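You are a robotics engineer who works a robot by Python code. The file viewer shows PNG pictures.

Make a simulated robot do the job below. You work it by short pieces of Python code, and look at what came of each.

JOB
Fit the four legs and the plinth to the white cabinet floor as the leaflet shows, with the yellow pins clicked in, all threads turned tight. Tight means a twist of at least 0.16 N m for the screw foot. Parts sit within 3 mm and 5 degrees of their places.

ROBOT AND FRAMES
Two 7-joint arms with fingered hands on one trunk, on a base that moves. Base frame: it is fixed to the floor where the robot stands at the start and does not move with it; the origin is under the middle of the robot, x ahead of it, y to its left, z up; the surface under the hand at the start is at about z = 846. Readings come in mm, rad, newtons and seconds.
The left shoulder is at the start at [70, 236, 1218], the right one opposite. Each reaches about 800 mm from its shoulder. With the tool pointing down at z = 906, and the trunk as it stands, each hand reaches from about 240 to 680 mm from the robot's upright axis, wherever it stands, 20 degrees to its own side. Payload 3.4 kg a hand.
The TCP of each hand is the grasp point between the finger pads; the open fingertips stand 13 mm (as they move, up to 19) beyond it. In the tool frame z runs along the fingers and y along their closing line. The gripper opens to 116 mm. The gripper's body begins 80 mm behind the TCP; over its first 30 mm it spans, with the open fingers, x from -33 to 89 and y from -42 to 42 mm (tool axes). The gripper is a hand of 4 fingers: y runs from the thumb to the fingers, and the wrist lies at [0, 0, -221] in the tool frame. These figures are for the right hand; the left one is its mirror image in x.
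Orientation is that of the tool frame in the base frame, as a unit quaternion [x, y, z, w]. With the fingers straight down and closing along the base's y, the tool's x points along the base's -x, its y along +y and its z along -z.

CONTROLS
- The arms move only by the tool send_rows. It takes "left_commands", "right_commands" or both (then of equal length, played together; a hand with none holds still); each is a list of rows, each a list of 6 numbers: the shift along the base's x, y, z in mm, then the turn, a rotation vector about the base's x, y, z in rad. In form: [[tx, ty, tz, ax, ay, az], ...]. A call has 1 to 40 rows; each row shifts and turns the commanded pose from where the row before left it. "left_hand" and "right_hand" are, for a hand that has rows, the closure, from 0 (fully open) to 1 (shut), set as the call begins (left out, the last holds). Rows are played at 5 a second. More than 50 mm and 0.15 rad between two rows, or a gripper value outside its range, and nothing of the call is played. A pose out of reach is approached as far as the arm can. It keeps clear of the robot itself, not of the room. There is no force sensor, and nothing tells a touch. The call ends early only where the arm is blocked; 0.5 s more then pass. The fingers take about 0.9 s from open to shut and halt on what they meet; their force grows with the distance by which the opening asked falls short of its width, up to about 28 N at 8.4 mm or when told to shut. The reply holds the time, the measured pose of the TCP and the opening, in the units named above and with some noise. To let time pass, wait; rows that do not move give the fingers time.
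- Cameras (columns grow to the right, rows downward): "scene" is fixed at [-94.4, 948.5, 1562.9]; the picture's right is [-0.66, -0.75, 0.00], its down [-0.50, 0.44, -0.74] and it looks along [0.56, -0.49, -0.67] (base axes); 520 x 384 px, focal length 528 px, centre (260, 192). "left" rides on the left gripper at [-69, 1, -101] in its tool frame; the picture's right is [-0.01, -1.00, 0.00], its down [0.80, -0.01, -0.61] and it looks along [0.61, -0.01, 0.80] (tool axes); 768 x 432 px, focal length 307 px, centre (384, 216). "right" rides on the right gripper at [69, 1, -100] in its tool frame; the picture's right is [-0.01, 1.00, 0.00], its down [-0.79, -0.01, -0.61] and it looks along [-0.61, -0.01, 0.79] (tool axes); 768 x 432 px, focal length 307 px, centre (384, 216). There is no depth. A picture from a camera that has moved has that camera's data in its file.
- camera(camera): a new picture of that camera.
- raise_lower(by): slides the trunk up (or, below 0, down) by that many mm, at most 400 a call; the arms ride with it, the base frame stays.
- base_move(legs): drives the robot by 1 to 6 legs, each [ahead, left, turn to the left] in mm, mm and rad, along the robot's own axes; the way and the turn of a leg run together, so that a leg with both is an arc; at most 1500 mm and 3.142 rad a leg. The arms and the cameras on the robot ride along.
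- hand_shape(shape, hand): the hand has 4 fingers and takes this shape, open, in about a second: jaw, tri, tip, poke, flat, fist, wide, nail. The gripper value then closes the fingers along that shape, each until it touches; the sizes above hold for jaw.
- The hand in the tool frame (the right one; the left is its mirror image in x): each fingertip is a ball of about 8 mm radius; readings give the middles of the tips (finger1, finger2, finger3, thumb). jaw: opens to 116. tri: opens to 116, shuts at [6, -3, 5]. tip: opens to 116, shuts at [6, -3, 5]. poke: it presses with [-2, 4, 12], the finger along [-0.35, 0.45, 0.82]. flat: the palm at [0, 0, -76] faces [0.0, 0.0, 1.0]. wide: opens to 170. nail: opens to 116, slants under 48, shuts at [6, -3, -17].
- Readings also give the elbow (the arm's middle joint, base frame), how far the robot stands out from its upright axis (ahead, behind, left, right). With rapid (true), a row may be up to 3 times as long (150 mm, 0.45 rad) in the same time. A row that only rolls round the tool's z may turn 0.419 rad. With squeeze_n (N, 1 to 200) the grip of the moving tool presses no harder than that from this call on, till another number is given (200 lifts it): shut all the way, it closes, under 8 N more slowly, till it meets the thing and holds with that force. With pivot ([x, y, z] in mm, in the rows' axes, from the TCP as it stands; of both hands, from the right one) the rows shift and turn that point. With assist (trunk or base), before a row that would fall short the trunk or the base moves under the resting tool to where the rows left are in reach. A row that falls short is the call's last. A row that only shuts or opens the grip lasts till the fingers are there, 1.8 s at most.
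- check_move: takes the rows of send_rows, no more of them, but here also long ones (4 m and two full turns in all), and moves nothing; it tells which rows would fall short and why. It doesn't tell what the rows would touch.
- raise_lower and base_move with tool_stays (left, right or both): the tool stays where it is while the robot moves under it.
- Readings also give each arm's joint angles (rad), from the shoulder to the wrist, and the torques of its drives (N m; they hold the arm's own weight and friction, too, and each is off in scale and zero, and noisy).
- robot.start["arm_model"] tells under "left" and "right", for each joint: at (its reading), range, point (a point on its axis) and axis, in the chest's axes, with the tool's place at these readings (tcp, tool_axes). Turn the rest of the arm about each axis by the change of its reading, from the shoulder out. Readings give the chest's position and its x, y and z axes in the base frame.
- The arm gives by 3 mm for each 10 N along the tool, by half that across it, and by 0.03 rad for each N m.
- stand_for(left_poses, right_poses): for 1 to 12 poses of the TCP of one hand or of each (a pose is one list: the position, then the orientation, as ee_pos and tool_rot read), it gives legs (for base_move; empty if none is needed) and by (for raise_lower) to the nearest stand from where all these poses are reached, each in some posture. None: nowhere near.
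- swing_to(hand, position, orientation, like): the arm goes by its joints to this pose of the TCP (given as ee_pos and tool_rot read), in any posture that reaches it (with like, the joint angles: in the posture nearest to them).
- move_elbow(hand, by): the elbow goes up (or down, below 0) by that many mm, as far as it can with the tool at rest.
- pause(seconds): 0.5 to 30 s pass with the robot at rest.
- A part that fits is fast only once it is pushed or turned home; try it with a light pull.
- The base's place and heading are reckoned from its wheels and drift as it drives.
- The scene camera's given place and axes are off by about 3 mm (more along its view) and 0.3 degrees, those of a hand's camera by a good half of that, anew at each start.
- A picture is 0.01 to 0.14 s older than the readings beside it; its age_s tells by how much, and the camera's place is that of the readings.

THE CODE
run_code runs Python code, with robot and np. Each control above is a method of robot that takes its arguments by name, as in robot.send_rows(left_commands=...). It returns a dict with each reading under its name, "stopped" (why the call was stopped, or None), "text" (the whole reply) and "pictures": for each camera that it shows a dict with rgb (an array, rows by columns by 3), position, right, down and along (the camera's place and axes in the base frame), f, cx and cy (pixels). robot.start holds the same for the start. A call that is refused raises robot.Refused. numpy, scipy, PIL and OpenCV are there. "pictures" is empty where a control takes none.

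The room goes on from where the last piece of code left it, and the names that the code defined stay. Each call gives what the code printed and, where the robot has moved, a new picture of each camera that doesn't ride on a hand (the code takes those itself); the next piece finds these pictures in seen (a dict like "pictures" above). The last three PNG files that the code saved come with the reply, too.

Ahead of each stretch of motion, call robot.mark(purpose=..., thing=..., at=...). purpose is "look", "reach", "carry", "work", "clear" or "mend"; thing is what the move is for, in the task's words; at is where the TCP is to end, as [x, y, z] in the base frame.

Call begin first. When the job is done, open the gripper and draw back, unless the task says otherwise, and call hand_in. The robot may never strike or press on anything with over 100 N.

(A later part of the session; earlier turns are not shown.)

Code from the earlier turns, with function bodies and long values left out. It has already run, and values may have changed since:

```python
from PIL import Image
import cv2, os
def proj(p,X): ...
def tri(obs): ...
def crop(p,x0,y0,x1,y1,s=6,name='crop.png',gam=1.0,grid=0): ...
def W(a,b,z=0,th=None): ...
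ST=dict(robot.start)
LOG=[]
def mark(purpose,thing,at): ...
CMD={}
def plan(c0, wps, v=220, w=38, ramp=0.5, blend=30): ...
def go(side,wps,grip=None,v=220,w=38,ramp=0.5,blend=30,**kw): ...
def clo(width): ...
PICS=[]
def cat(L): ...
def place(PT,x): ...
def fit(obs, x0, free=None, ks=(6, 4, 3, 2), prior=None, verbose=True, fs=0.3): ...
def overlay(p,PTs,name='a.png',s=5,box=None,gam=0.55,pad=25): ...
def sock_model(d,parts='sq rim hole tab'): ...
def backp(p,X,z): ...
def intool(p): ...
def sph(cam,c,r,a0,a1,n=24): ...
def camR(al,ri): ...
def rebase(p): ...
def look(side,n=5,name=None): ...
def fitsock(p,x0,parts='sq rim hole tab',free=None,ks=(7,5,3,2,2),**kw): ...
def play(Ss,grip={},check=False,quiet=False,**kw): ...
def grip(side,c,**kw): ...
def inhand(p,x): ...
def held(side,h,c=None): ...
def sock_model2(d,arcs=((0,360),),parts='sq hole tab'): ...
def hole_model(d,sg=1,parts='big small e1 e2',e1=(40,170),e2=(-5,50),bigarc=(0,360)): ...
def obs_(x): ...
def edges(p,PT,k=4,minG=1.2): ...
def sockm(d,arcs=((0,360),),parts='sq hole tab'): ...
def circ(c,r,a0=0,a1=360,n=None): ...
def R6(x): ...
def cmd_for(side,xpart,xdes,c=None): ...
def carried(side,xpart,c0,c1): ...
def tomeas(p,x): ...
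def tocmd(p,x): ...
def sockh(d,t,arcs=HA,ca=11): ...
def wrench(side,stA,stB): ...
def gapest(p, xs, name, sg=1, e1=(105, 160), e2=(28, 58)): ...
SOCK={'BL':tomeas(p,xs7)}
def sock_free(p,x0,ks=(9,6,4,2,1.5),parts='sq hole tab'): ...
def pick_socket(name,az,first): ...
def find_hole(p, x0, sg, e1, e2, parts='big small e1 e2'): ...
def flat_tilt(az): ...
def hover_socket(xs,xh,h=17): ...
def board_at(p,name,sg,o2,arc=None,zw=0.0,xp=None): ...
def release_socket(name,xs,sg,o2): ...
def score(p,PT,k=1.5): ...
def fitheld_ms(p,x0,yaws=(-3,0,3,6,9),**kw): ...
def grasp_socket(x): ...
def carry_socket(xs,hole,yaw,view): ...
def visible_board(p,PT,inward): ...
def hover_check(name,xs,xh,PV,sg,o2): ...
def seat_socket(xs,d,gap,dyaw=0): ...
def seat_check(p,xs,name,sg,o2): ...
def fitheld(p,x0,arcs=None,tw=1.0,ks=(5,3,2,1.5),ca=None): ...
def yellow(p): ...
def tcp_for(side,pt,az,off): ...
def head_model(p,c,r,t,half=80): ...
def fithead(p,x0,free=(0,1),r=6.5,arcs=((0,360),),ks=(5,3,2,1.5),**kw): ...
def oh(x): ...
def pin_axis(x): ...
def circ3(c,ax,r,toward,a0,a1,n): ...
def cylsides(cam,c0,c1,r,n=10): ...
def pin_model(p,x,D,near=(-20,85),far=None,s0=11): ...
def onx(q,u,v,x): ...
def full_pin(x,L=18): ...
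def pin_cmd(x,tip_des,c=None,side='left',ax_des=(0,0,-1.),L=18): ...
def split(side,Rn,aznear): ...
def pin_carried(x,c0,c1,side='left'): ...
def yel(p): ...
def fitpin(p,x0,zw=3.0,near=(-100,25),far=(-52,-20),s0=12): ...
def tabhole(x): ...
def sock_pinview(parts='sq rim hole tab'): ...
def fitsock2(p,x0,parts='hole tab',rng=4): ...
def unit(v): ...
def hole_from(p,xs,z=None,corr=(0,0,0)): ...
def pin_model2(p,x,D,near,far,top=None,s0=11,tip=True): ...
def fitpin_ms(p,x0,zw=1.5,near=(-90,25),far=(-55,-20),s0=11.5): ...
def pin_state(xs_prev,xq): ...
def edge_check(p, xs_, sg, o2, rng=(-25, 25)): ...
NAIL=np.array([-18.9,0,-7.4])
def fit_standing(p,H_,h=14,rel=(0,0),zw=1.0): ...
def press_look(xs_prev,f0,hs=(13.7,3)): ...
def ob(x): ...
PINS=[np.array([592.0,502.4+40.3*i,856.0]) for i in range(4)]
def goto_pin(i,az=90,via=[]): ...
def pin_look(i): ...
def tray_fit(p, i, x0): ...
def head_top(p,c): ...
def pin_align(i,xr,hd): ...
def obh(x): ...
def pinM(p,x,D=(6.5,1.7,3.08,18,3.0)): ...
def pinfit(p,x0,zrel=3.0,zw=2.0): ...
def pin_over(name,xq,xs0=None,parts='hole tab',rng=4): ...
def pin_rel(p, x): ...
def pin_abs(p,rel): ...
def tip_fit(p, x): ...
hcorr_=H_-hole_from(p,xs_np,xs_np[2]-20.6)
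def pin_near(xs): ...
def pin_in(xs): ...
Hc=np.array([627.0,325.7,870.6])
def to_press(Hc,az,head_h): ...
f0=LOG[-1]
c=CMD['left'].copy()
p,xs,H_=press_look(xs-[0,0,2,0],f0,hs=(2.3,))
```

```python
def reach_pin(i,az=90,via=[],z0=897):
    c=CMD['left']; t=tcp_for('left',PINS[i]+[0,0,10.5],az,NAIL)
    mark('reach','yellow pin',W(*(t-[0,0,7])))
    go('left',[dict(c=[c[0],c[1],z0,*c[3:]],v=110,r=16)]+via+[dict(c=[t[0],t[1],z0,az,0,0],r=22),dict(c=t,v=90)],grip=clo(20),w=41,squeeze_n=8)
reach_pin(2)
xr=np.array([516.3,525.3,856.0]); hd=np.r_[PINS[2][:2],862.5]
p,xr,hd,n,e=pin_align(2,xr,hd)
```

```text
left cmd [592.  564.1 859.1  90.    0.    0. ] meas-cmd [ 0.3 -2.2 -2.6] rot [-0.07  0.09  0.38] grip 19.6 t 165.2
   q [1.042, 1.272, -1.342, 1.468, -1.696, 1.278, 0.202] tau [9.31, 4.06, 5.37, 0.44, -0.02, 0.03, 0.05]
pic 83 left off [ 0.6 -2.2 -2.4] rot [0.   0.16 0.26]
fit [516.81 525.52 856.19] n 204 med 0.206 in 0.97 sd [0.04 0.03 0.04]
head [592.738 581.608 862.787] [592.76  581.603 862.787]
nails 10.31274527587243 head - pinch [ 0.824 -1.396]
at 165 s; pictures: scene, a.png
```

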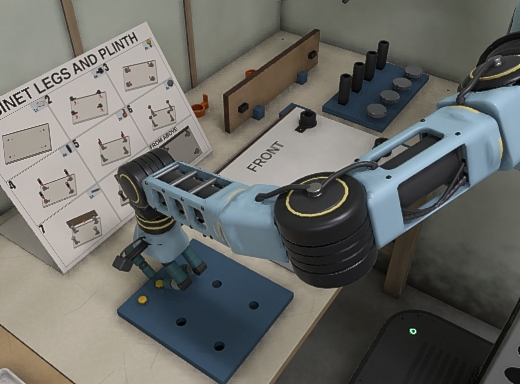

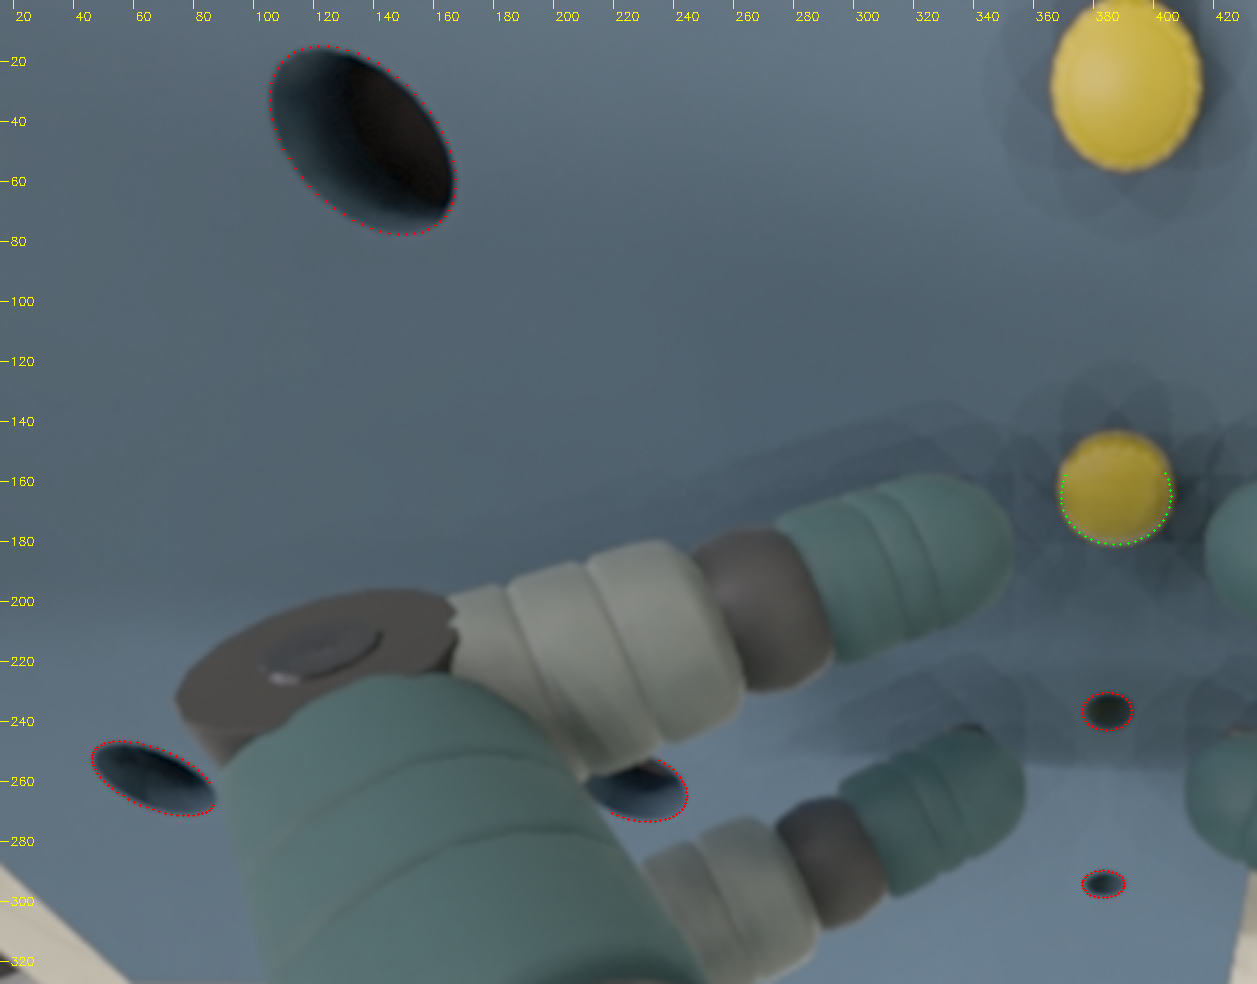

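```python
obs_=[]
for k,ii in ((72,1),(73,1),(74,2),(83,2)):
    q=PICS[k]; x,_=tray_fit(q,ii,[516.2,525.3,855.8]); 
    q2=dict(q); q2['position']=q['position']-x
    obs_.append((q2,k))
for i in (2,3):
    o=[]
    for q2,k in obs_:
        c0=np.array([75.5,-23.35+40.3*i,6.0]); uv=proj(q2,c0)
        if uv[1]<20: continue
        x=fit(lambda x:[(q2,circ(x[:3],x[3]))],np.r_[c0,6.5],free=[0,1,3],ks=(6,4,2,1.5),verbose=False); print(i,k,x-np.r_[c0,0]); o.append((q2,*proj(q2,x[:3])))
    if len(o)>1: X,rs=tri(o); print('tri',X-c0*[1,1,0],rs)
```

```text
fit [515.46 525.13 855.14] n 50 med 0.104 in 0.94 sd [0.05 0.03 0.04]
fit [516.36 525.1  855.57] n 94 med 0.165 in 1.0 sd [0.05 0.04 0.05]
fit [516.33 525.64 856.31] n 171 med 0.155 in 0.98 sd [0.03 0.02 0.03]
fit [516.81 525.52 856.19] n 204 med 0.206 in 0.97 sd [0.04 0.03 0.04]
2 72 [0.534 0.263 0.    6.621]
2 73 [0.19  0.052 0.    6.574]
2 83 [ 0.391 -1.017  0.     6.644]
tri [0.315 0.413 8.683] [array([-0.69,  0.54]), array([ 0.72, -0.48]), array([-0.07, -0.01])]
3 83 [0.413 0.092 0.    6.565]
at 165 s; pictures: none, as the robot has not moved
```

```python
c=CMD['left'].copy(); c[:3]+=[0.7,-0.4,-5.5]
go('left',[c],v=25,ramp=0.2)
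def pin_align2(i,xr):
    p=look('left',6); xr,PT=tray_fit(p,i,xr)
    x=fit(lambda x:[(p,circ(x[:3],x[3]))],np.r_[xr+[75.8,-23.05+40.3*i,8.0],6.5],free=[0,1,3],ks=(6,4,2,1.5),verbose=False)
    n=p['cmd'][2]+7.4-xr[2]; pn=(p['cmd'][:3]+p['Rt']@(NAIL+[-0.3,0,0]))[:2]; e=x[:2]-pn
    print('nails',round(n,2),'head - pinch',e,'r',x[3],'hole - pinch',(xr+[75.8,-23.05+40.3*i,0])[:2]-pn)
    overlay(p,[circ(x[:3],x[3])],'a.png',s=8,pad=30,gam=0.6); return p,xr,n,e
p,xr,n,e=pin_align2(2,xr)
```

```text
left cmd [592.7 563.7 853.6  90.    0.    0. ] meas-cmd [-0.3 -0.5  0.4] rot [-0.07  0.09  0.38] grip 19.6 t 166.1
   q [1.037, 1.262, -1.344, 1.45, -1.698, 1.269, 0.199] tau [9.18, 4.21, 5.25, -0.01, -0.06, -0.08, 0.02]
pic 84 left off [ 0.5 -1.8  0.1] rot [-0.03  0.14  0.33]
fit [516.16 525.03 855.35] n 207 med 0.245 in 0.9 sd [0.05 0.04 0.05]
nails 5.65 head - pinch [-0.632 -0.606] r 6.472263917831515 hole - pinch [-0.648 -0.325]
at 166 s; pictures: scene, a.png
```

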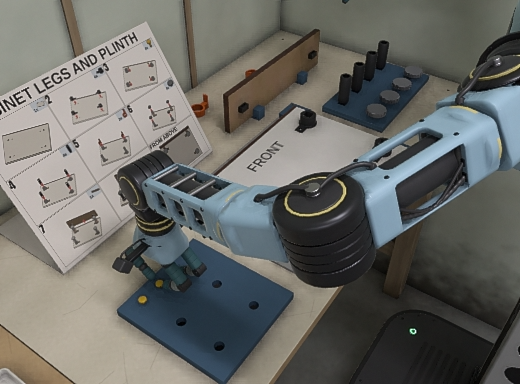

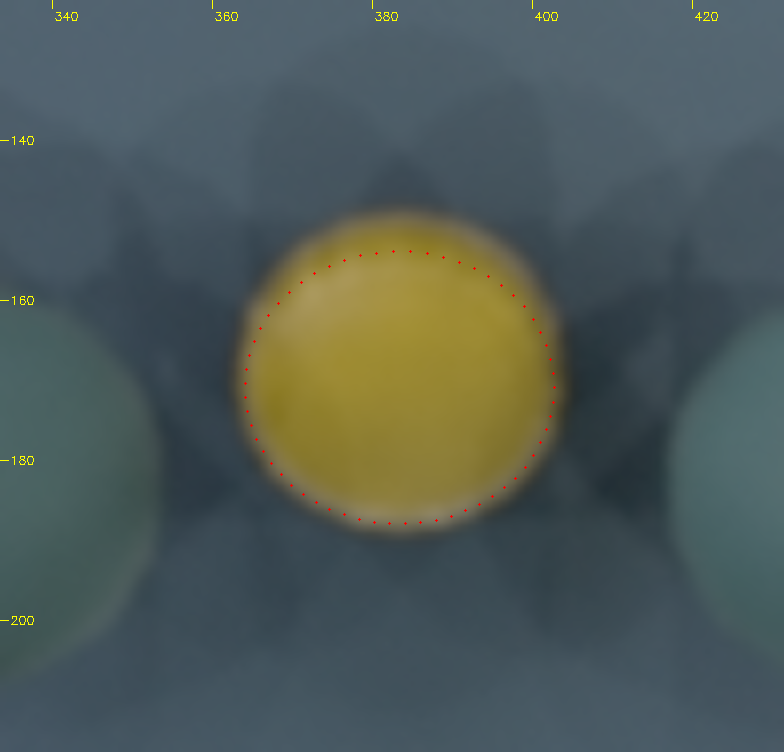

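```python
c=CMD['left'].copy(); c[:3]+=[-0.4,-0.45,-0.8]
go('left',[c],v=10,ramp=0.2,quiet=True)
p,xr,n,e=pin_align2(2,xr)
if abs(e[1]+0.0)<0.7 and 3.5<n<5.6:
    r=grip('left',1.0,squeeze_n=4); print(ST['left_fingertips'])
    c=CMD['left'].copy(); c1=c.copy(); c1[2]+=2; c2=c.copy(); c2[2]+=8
    mark('carry','yellow pin',W(626.5,98,873))
    go('left',[dict(c=c1,v=6,r=0.5),dict(c=c2,v=20)],ramp=0.15,squeeze_n=2.5); print(ST['left_fingertips'])
    p=look('left',6); crop(p,340,115,430,245,s=10,name='b.png',gam=0.5); xr,PT=tray_fit(p,2,xr); print(xr,p['cmd'][2]+7.4-xr[2])
```

```text
pic 85 left off [ 1.1 -1.6 -0.4] rot [-0.03  0.13  0.31]
fit [515.4  524.58 855.51] n 206 med 0.227 in 0.88 sd [0.05 0.04 0.05]
nails 4.69 head - pinch [-0.926 -0.634] r 6.4438737255422796 hole - pinch [-1.015 -0.329]
left cmd [592.3  563.25 852.8   90.     0.     0.  ] meas-cmd [ 0.1  0.2 -0. ] rot [0.09 0.07 0.38] grip 1.0 t 168.2
   q [1.037, 1.26, -1.346, 1.449, -1.7, 1.269, 0.199] tau [8.75, 4.37, 4.61, -0.07, 0.03, 0.01, 0.0]
[[-18.9, 10.1, -17.1], [19.0, 6.8, -18.0], [19.7, -6.8, -18.3], [-19.6, -9.0, -17.7]]
left cmd [592.3  563.25 860.8   90.     0.     0.  ] meas-cmd [ 1.1 -0.7 -1.2] rot [-0.07  0.09  0.38] grip 1.1 t 169.5
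   q [1.045, 1.271, -1.337, 1.464, -1.696, 1.285, 0.201] tau [9.95, 4.81, 5.45, 0.13, 0.01, 0.06, 0.0]
[[-18.9, 10.1, -17.1], [19.0, 6.8, -18.0], [19.5, -7.1, -19.3], [-19.1, -8.6, -17.2]]
pic 86 left off [ 1.3 -1.6 -1. ] rot [-0.01  0.12  0.31]
fit [515.43 525.01 855.63] n 198 med 0.237 in 0.92 sd [0.05 0.04 0.05]
[515.434 525.006 855.632] 12.567954457663973
at 170 s; pictures: scene, a.png, b.png
```

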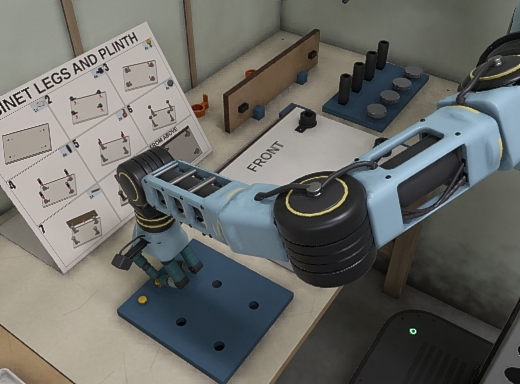

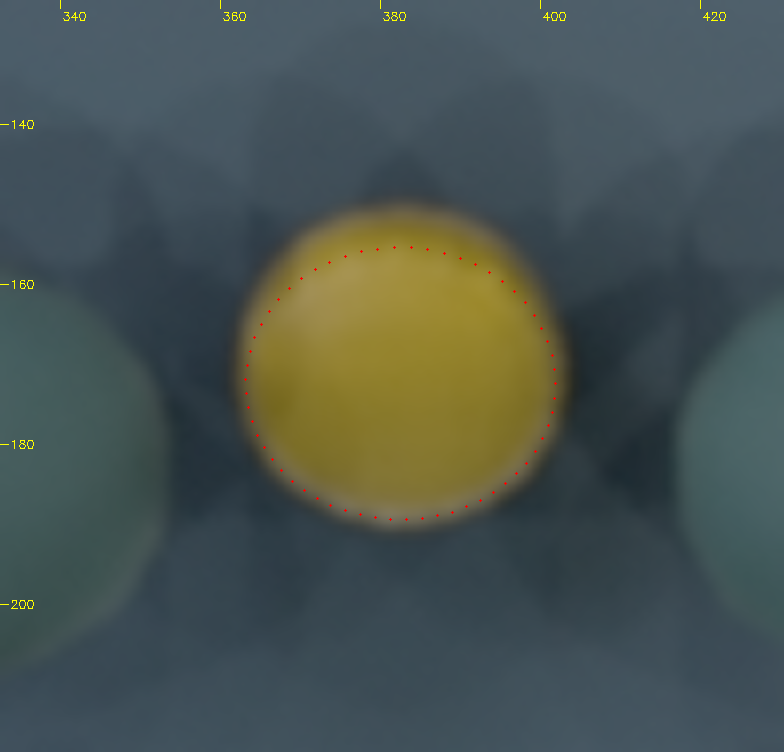

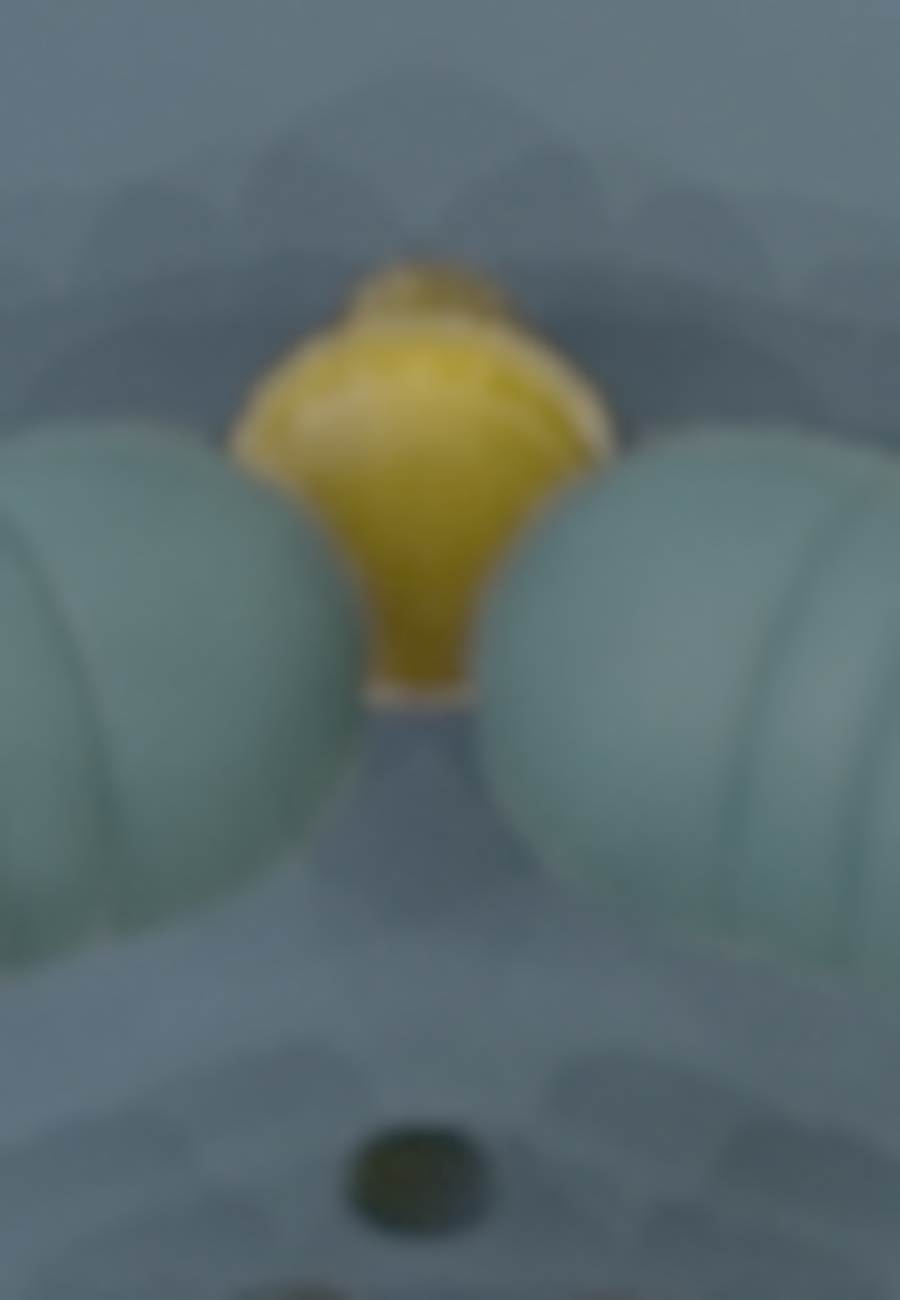

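```python
pn=p['cmd'][:3]+p['Rt']@NAIL
def headM(p,x): 
    ax=pin_axis(x); c=np.array(x[:3]); v=p['position']-c
    return cat([circ3(c+ax*1.7,ax,6.5,v,-65,-32,10),circ3(c+ax*1.7,ax,6.5,v,32,65,10),circ3(c+ax*0.3,ax,6.5,-v,-12,12,8)])
xq=fit(lambda x:[(p,headM(p,x))],np.r_[pn+[-1,1,3.2],0,0],free=[0,1],ks=(5,3,2,1.5)); print(xq[:3]-pn,'hole',xr+[75.8,-23.05+80.6,0])
REL=pin_rel(p,xq); print(REL)
HFR=np.array([626.5,79.7,870.0])
def hover_cmd(H,az,h=12,rel=None):
    rel=REL if rel is None else rel
    return np.r_[tcp_for('left',H+[0,0,h],az,rel[0]+18*rel[1]),az,0,0]
cT=hover_cmd(HFR,-90); print(cT)
c0=CMD['left'].copy()
wps=[dict(c=[c0[0],c0[1],c0[2]+8],v=30,r=3),dict(c=[c0[0],c0[1]-8,914,85,0,0],v=110,r=25),dict(c=[cT[0],cT[1]+4,914,-88,0,0],r=18),dict(c=cT,v=70)]
S=plan(c0,wps,v=200,w=41); print(len(S))
r=play({'left':S},check=True); print(r['text'][:900] if isinstance(r,dict) else r)
```

```text
fit [591.07 583.99 871.4    0.     0.  ] n 27 med 0.114 in 1.0 sd [0.02 0.02]
[-1.143  1.838  3.2  ] hole [591.234 582.556 855.632]
(array([-20.744,   1.14 , -10.598]), array([-0.   , -0.002,  1.   ]))
[625.397 100.447 889.402 -90.      0.      0.   ]
28
27 rows: every row is in reach
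left fingertips at the last pose, as now bent (base frame): [[599.0, 233.0, 906.0], [585.0, 269.0, 906.0], [572.0, 265.0, 907.0], [580.0, 228.0, 906.0]]
every row is in reach
left fingertips at the last pose, as now bent (base frame): [[599.0, 233.0, 906.0], [585.0, 269.0, 906.0], [572.0, 265.0, 907.0], [580.0, 228.0, 906.0]]
at 170 s; pictures: scene
```

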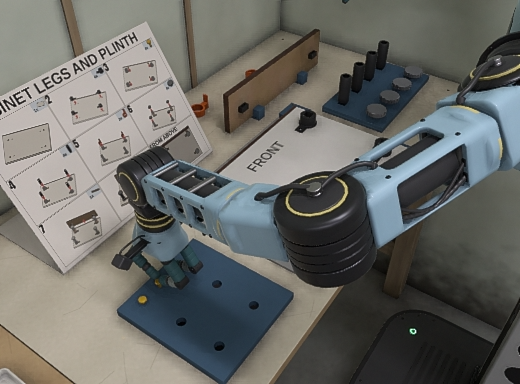

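```python
mark('carry','yellow pin',W(*(cT[:3]-[0,0,17])))
play({'left':S},squeeze_n=2)
def pin_hover(name,xs0=None,rng=4):
    global hcorr_,REL
    p=look('left',6)
    xs=fitsock2(p,SOCK[name][:4]-np.r_[p['off'],0] if xs0 is None else xs0,parts='hole tab',rng=rng)
    H_=hole_from(p,xs,xs[2]-20.6)
    xs_np=fitsock2(p,xs,parts='',rng=1); hcorr_=H_-hole_from(p,xs_np,xs_np[2]-20.6); print('hcorr',hcorr_)
    x0=pin_abs(p,REL); up=-p['Rt'][:,2]
    x=fit(lambda x:[(yel(p),headM(p,x))],x0,free=[0,1],ks=(5,3),verbose=False); print('head shift (yellow)',x[:2]-x0[:2])
    tip,PTt=tip_fit(p,x0); print('tip vs model',tip-(x0[:3]+18*pin_axis(x0)),'tip-hole',tip-H_,ST['left_fingertips'])
    overlay(p,[headM(p,x0),PTt,circ(H_,3.55),place(sock_pinview('hole tab'),xs)],'a.png',s=8,pad=12,gam=0.6)
    return p,xs,H_,x0,tip
p,xs,H_,xq,tip=pin_hover('FR')
```

```text
left cmd [625.4  100.45 889.4  -90.     0.     0.  ] meas-cmd [ 0.8 -0.4 -0.5] rot [-0.32  0.04  0.54] grip 1.2 t 176.2
   q [1.309, 0.197, -1.543, 1.311, -1.813, 1.475, -2.009] tau [13.88, -0.39, 5.21, 1.23, 0.06, -0.03, 0.02]
pic 87 left off [ 1.5 -0.1 -0.1] rot [-0.32 -0.02  0.47]
socket [625.23  46.48 890.45  90.32] score 0.81 hole [625.056  78.484 870.447]
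socket [625.24  46.5  890.48  90.05] score 0.89 hole [625.212  78.501 870.483]
hcorr [-0.156 -0.017 -0.036]
head shift (yellow) [-0.158 -0.305]
tip vs model [-0.351 -0.144  0.   ] tip-hole [ 1.277  0.807 12.268] [[-19.2, 10.1, -17.3], [18.9, 7.2, -18.2], [19.3, -7.3, -18.1], [-19.1, -8.4, -16.6]]
at 176 s; pictures: scene, a.png
```

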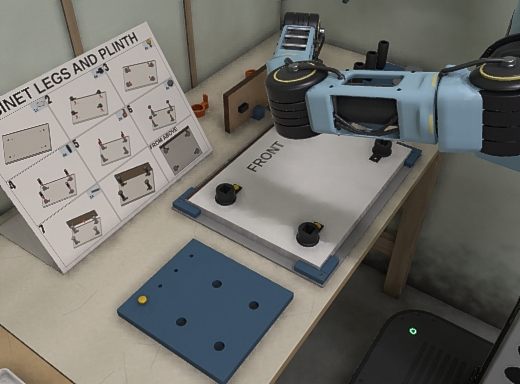

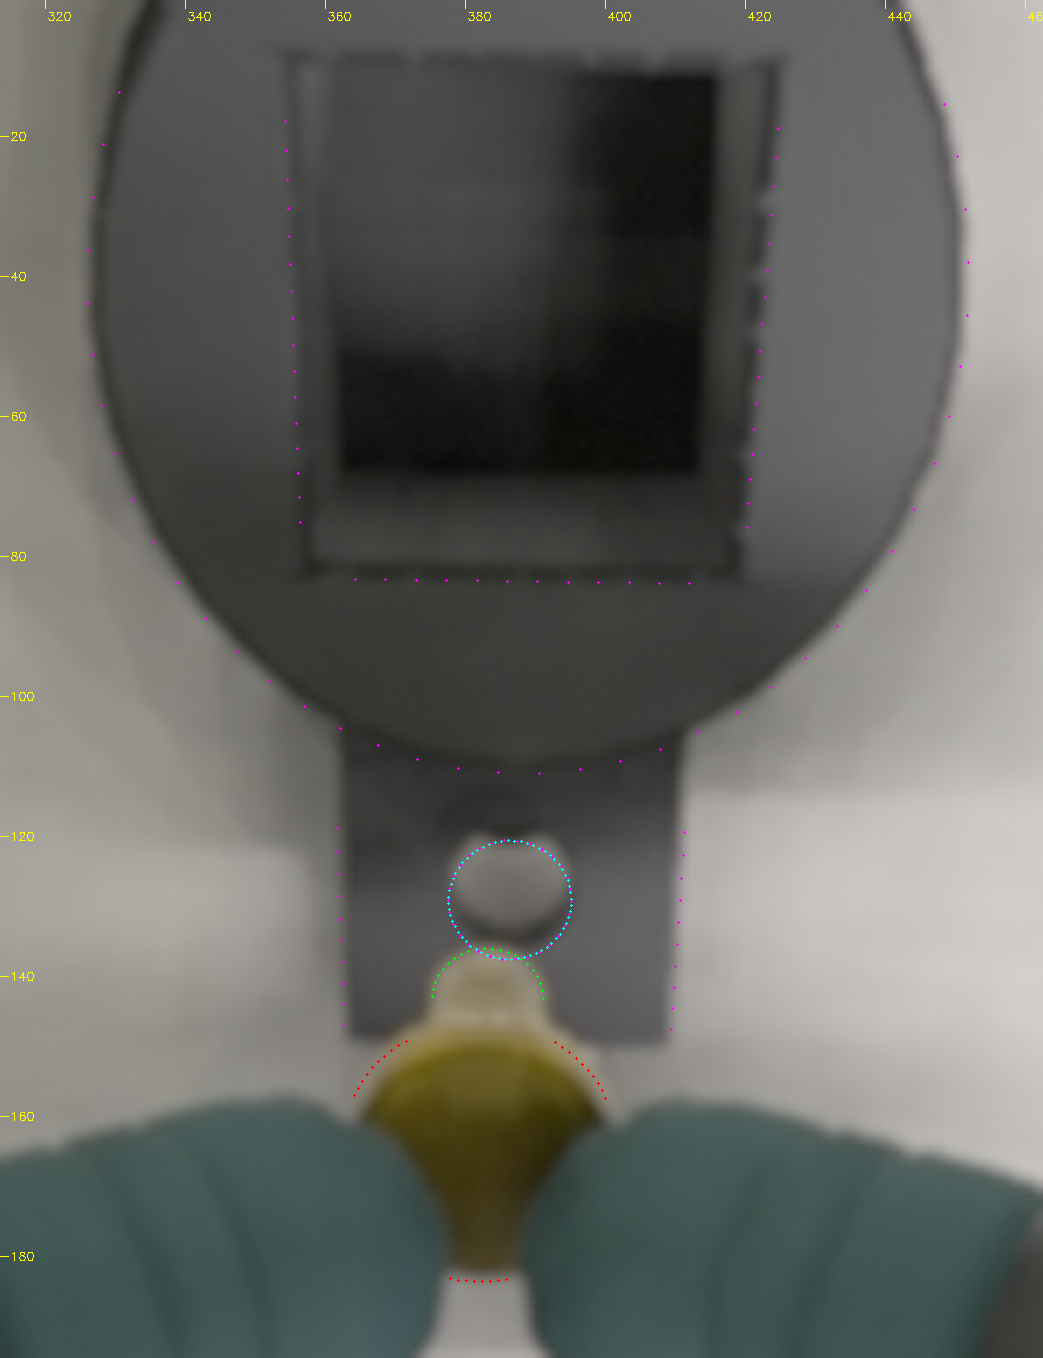

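```python
c=CMD['left'].copy(); c[:3]+=H_+[0,-0.3,1.8]-tip
go('left',[c],v=25,ramp=0.25)
p,xs,H_,xq,tip=pin_near(xs)
```

```text
left cmd [624.12  99.34 878.93 -90.     0.     0.  ] meas-cmd [ 1.3 -1.  -0.2] rot [-0.32  0.04  0.54] grip 1.3 t 177.4
   q [1.293, 0.19, -1.555, 1.299, -1.824, 1.457, -2.011] tau [13.74, -1.25, 5.25, 0.77, 0.01, -0.08, 0.0]
pic 88 left off [ 1.5 -0.5 -0.5] rot [-0.32  0.    0.49]
socket [625.11  45.85 890.03  90.52] score 0.86 hole [624.821  77.85  870.029]
tip vs model [0.306 0.44  0.   ] tip-hole [1.047 0.926 2.22 ] along ray [1.043 1.922 0.   ] [[-19.2, 10.1, -17.3], [18.9, 7.2, -18.2], [19.3, -7.3, -18.1], [-19.1, -8.4, -16.6]]
at 177 s; pictures: scene, a.png
```

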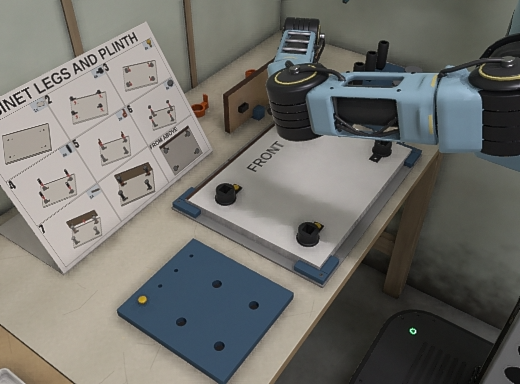

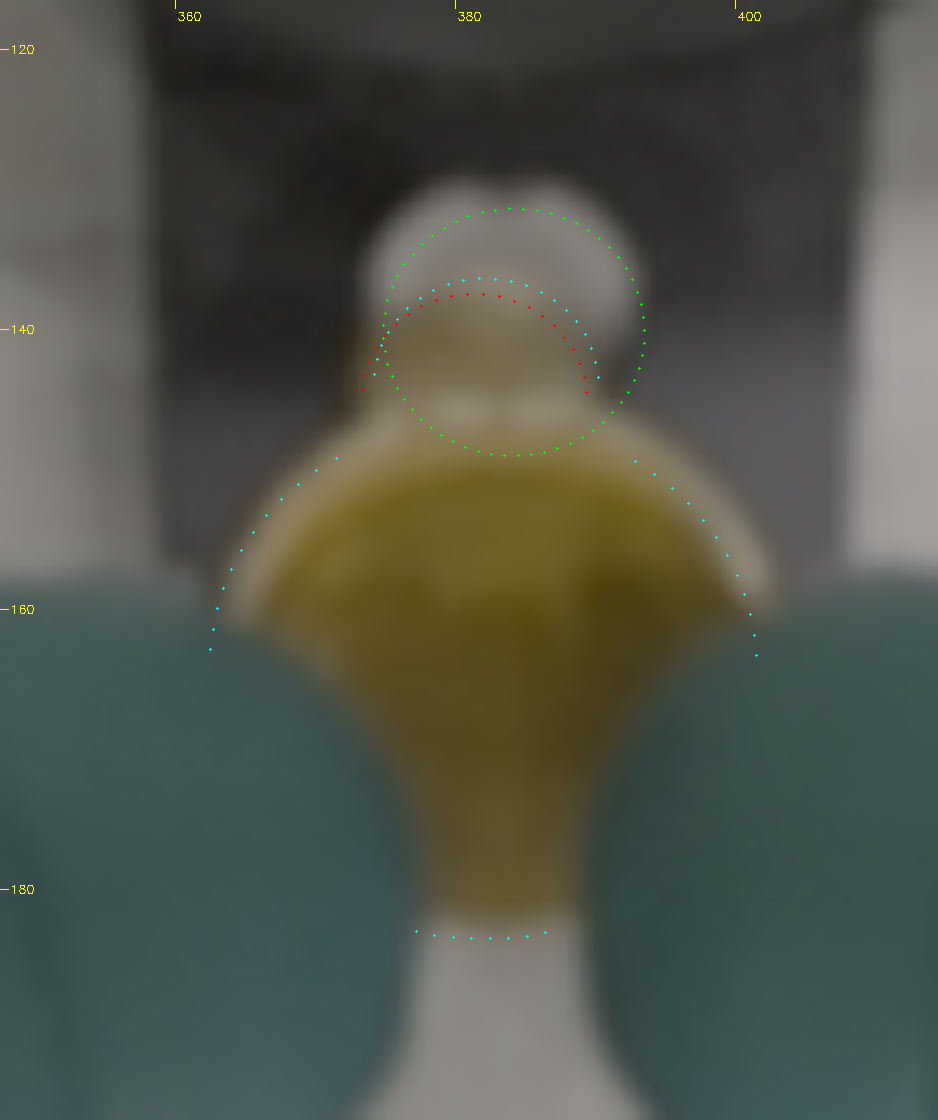

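```python
def yimg(q,box,s=12):
    I=q['f32']; y=(I[:,:,0]+I[:,:,1])/2-I[:,:,2]; y=y[box[1]:box[3],box[0]:box[2]]
    return cv2.resize(np.clip(y*5,0,255).astype(np.uint8),None,fx=s,fy=s,interpolation=cv2.INTER_CUBIC)
bx=[355,120,410,195]
Image.fromarray(np.concatenate([yimg(PICS[k],bx) for k in (87,88)],1)).save('a.png')
Image.fromarray(np.concatenate([crop(PICS[k],*bx,s=12,name=None,gam=0.8,grid=10) for k in (87,88)],1)).save('b.png')
print(proj(p,H_), proj(p,xq[:3]+18*pin_axis(xq)))
```

```text
[384.225 140.396] [382.245 143.997]
at 177 s; pictures: a.png, b.png
```

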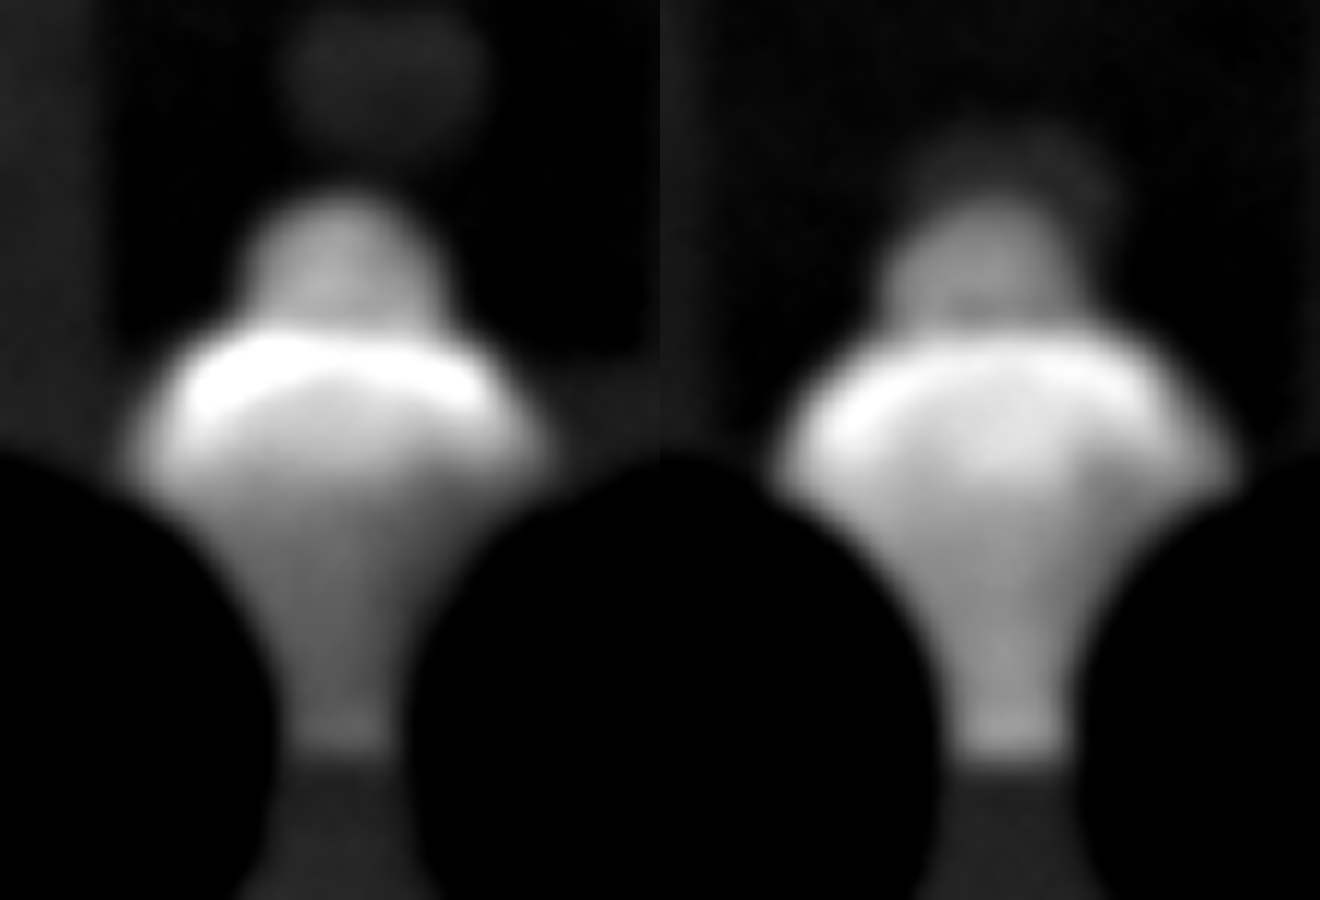

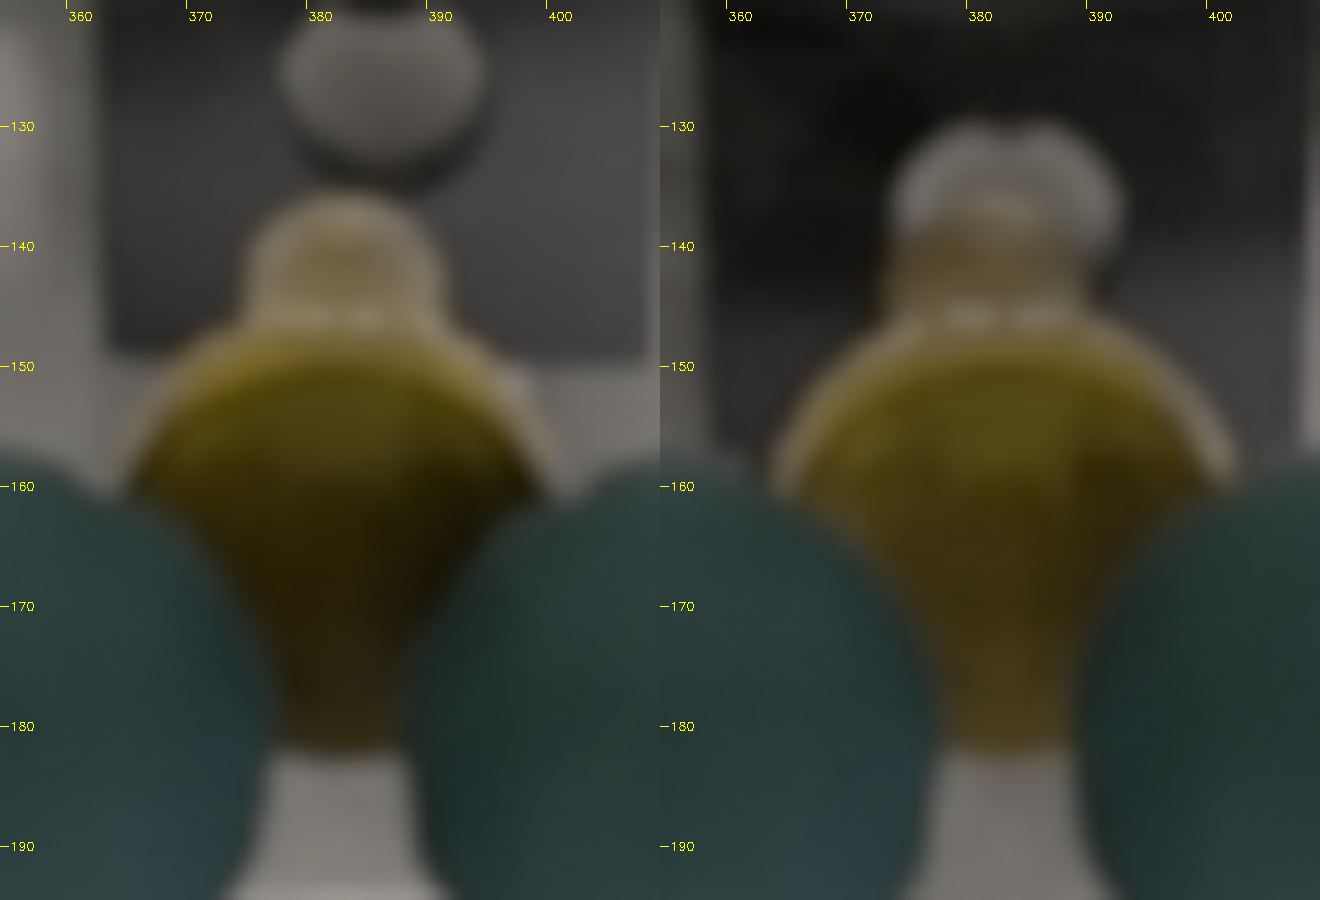

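```python
def ysrgb(p):
    q=dict(p); I=p['f32']; y=np.clip((I[:,:,0]+I[:,:,1])/2-I[:,:,2],0,None)/255; q['lin2.20']=np.repeat(y[:,:,None],3,2); return q
def tip_fit_y(p,x):
    ax=pin_axis(x); t0=np.array(x[:3])+18*ax; v=p['position']-t0; q=ysrgb(p)
    f=lambda t:[(q,circ3(np.array(t),ax,2.95,v,-85,85,22))]
    t=fit(f,t0,free=[0,1],ks=(4,3,2),verbose=False); return t,f(t)[0][1]
for k in (87,88):
    q=PICS[k]; x0=pin_abs(q,REL); print(k,tip_fit_y(q,x0)[0]-(x0[:3]+18*pin_axis(x0)))
def pin_near(xs):
    p=look('left',6); xs=fitsock2(p,xs,parts='',rng=1); H_=hole_from(p,xs,xs[2]-20.6,hcorr_)
    xq=pin_abs(p,REL); tip,PTt=tip_fit_y(p,xq)
    print('tip vs model',tip-(xq[:3]+18*pin_axis(xq)),'tip-hole',tip-H_,ST['left_fingertips'])
    overlay(p,[PTt,circ(H_,3.55),headM(p,xq)],'a.png',s=14,pad=14,gam=0.6); return p,xs,H_,xq,tip
c=CMD['left'].copy(); c[:3]+=[-0.75,-0.55,-1.0]
go('left',[c],v=10,ramp=0.2)
p,xs,H_,xq,tip=pin_near(xs)
```

```text
87 [-0.281 -0.117  0.   ]
88 [0.179 0.025 0.   ]
left cmd [623.37  98.79 877.93 -90.     0.     0.  ] meas-cmd [ 1.  -0.1  0.6] rot [-0.32  0.04  0.54] grip 1.3 t 178.1
   q [1.292, 0.188, -1.555, 1.3, -1.826, 1.456, -2.005] tau [13.76, -1.31, 5.13, 1.25, -0.01, -0.02, 0.05]
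pic 89 left off [ 1.4 -0.   0.1] rot [-0.33 -0.    0.5 ]
socket [625.29  46.48 889.99  90.23] score 0.88 hole [625.164  78.481 869.989]
tip vs model [-0.028 -0.218  0.   ] tip-hole [-0.379 -0.922  1.262] [[-19.2, 10.1, -17.3], [18.9, 7.2, -18.2], [19.3, -7.3, -18.1], [-19.1, -8.4, -16.6]]
at 178 s; pictures: scene, a.png
```

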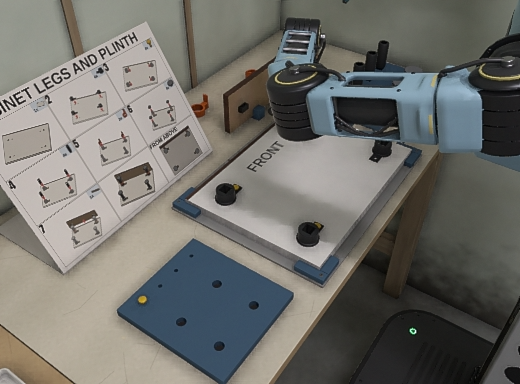

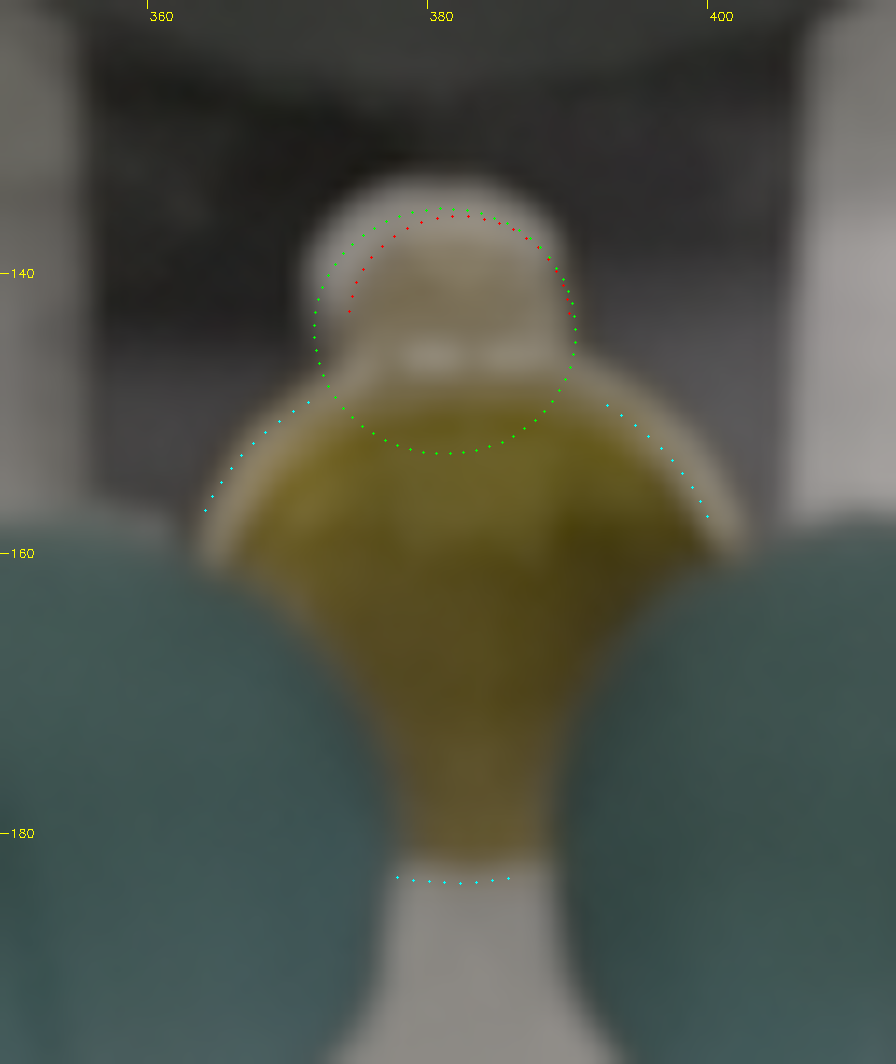

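```python
f0=LOG[-1]
c=CMD['left'].copy(); c1=c.copy(); c1[:3]+=[0.45,0.4,-0.7]; c2=c1.copy(); c2[2]-=4.3
go('left',[dict(c=c1,v=4,r=0.2),dict(c=c2,v=8)],ramp=0.2)
def pin_in(xs):
    p=look('left',6); xs=fitsock2(p,xs,parts='',rng=1); H_=hole_from(p,xs,xs[2]-20.6,hcorr_)
    xq=pin_abs(p,REL); print('model head - hole',xq[:3]-H_,ST['left_fingertips'],'F',wrench('left',f0,LOG[-1]))
    overlay(p,[circ(H_,3.55),pinM(p,xq)],'a.png',s=14,pad=14,gam=0.6); return p,xs,H_,xq
p,xs,H_,xq=pin_in(xs)
```

```text
left cmd [623.82  99.19 872.93 -90.     0.     0.  ] meas-cmd [ 0.5 -2.7 -0. ] rot [-0.32  0.04  0.54] grip 1.9 t 179.2
   q [1.285, 0.183, -1.56, 1.288, -1.831, 1.445, -2.011] tau [12.92, -1.3, 4.65, 1.52, 0.1, -0.06, 0.03]
pic 90 left off [ 1.3 -2.   0. ] rot [-0.35  0.01  0.53]
socket [625.25  47.11 889.91  90.47] score 0.85 hole [624.994  79.105 869.91 ]
model head - hole [ 0.321 -0.828 14.349] [[-19.1, 10.8, -16.8], [18.9, 7.2, -18.2], [19.3, -7.3, -18.1], [-19.3, -7.9, -18.7]] F [-0.435 -0.333 -1.601]
at 179 s; pictures: scene, a.png
```

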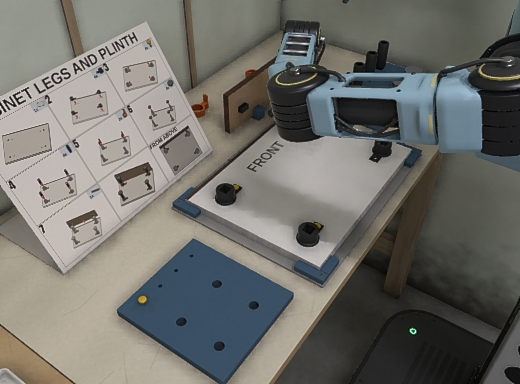

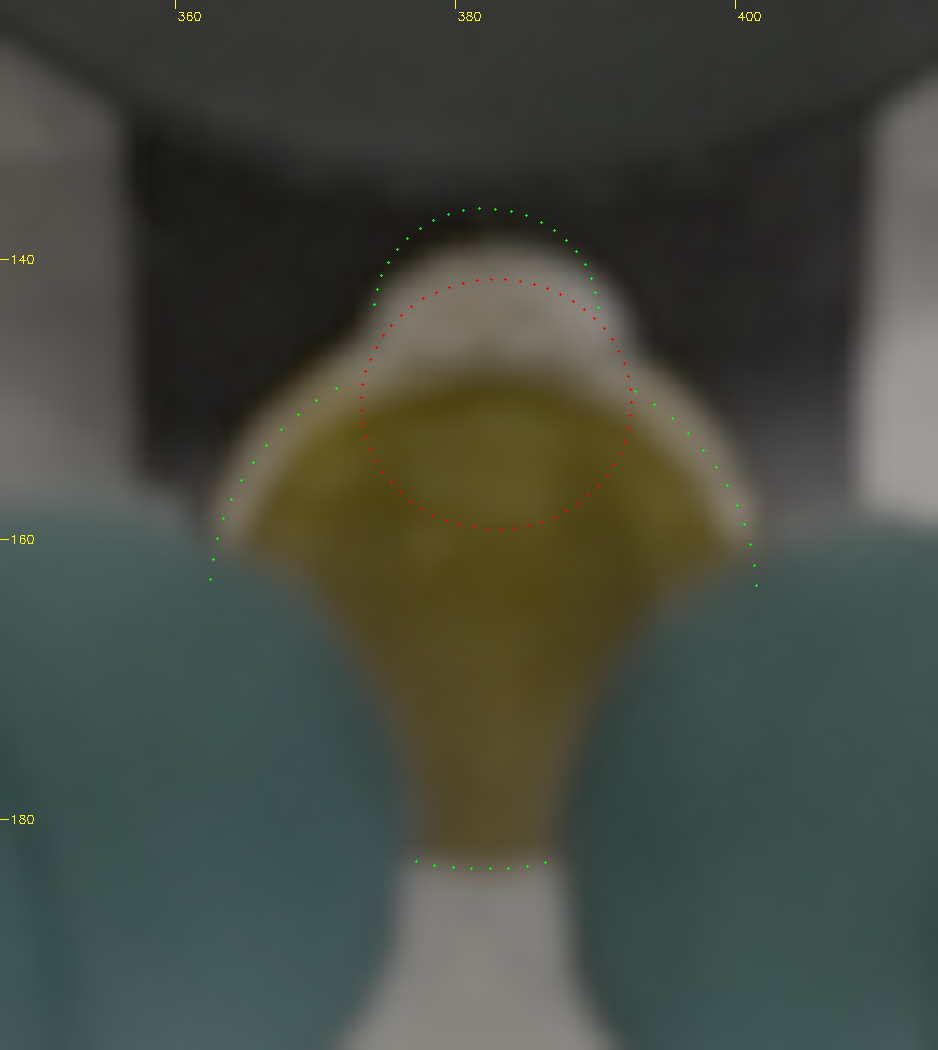

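```python
c=CMD['left'].copy(); c1=c.copy(); c1[:3]+=[-0.2,0.5,-1.0]; c2=c1.copy(); c2[2]-=4.5
mark('work','yellow pin',W(*(c2[:3]-[0,0,9])))
go('left',[dict(c=c1,v=6,r=0.3),dict(c=c2,v=8)],ramp=0.2,squeeze_n=4)
p,xs,H_,xq=pin_in(xs)
```

```text
left cmd [623.62  99.69 867.43 -90.     0.     0.  ] meas-cmd [ 0.7 -0.4  0.8] rot [-0.48  0.06  0.54] grip 1.4 t 180.4
   q [1.278, 0.185, -1.564, 1.285, -1.834, 1.435, -2.016] tau [12.08, -0.93, 3.89, 0.44, -0.11, -0.06, 0.01]
pic 91 left off [ 0.9 -0.9  1. ] rot [-0.5   0.    0.52]
socket [625.35  46.92 888.81  90.77] score 0.81 hole [624.918  78.919 868.808]
model head - hole [ 0.189 -0.121 10.005] [[-18.7, 9.9, -17.8], [18.9, 7.2, -18.2], [19.1, -7.1, -18.2], [-19.5, -9.0, -17.9]] F [ 0.663  0.043 -4.577]
at 180 s; pictures: scene, a.png
```

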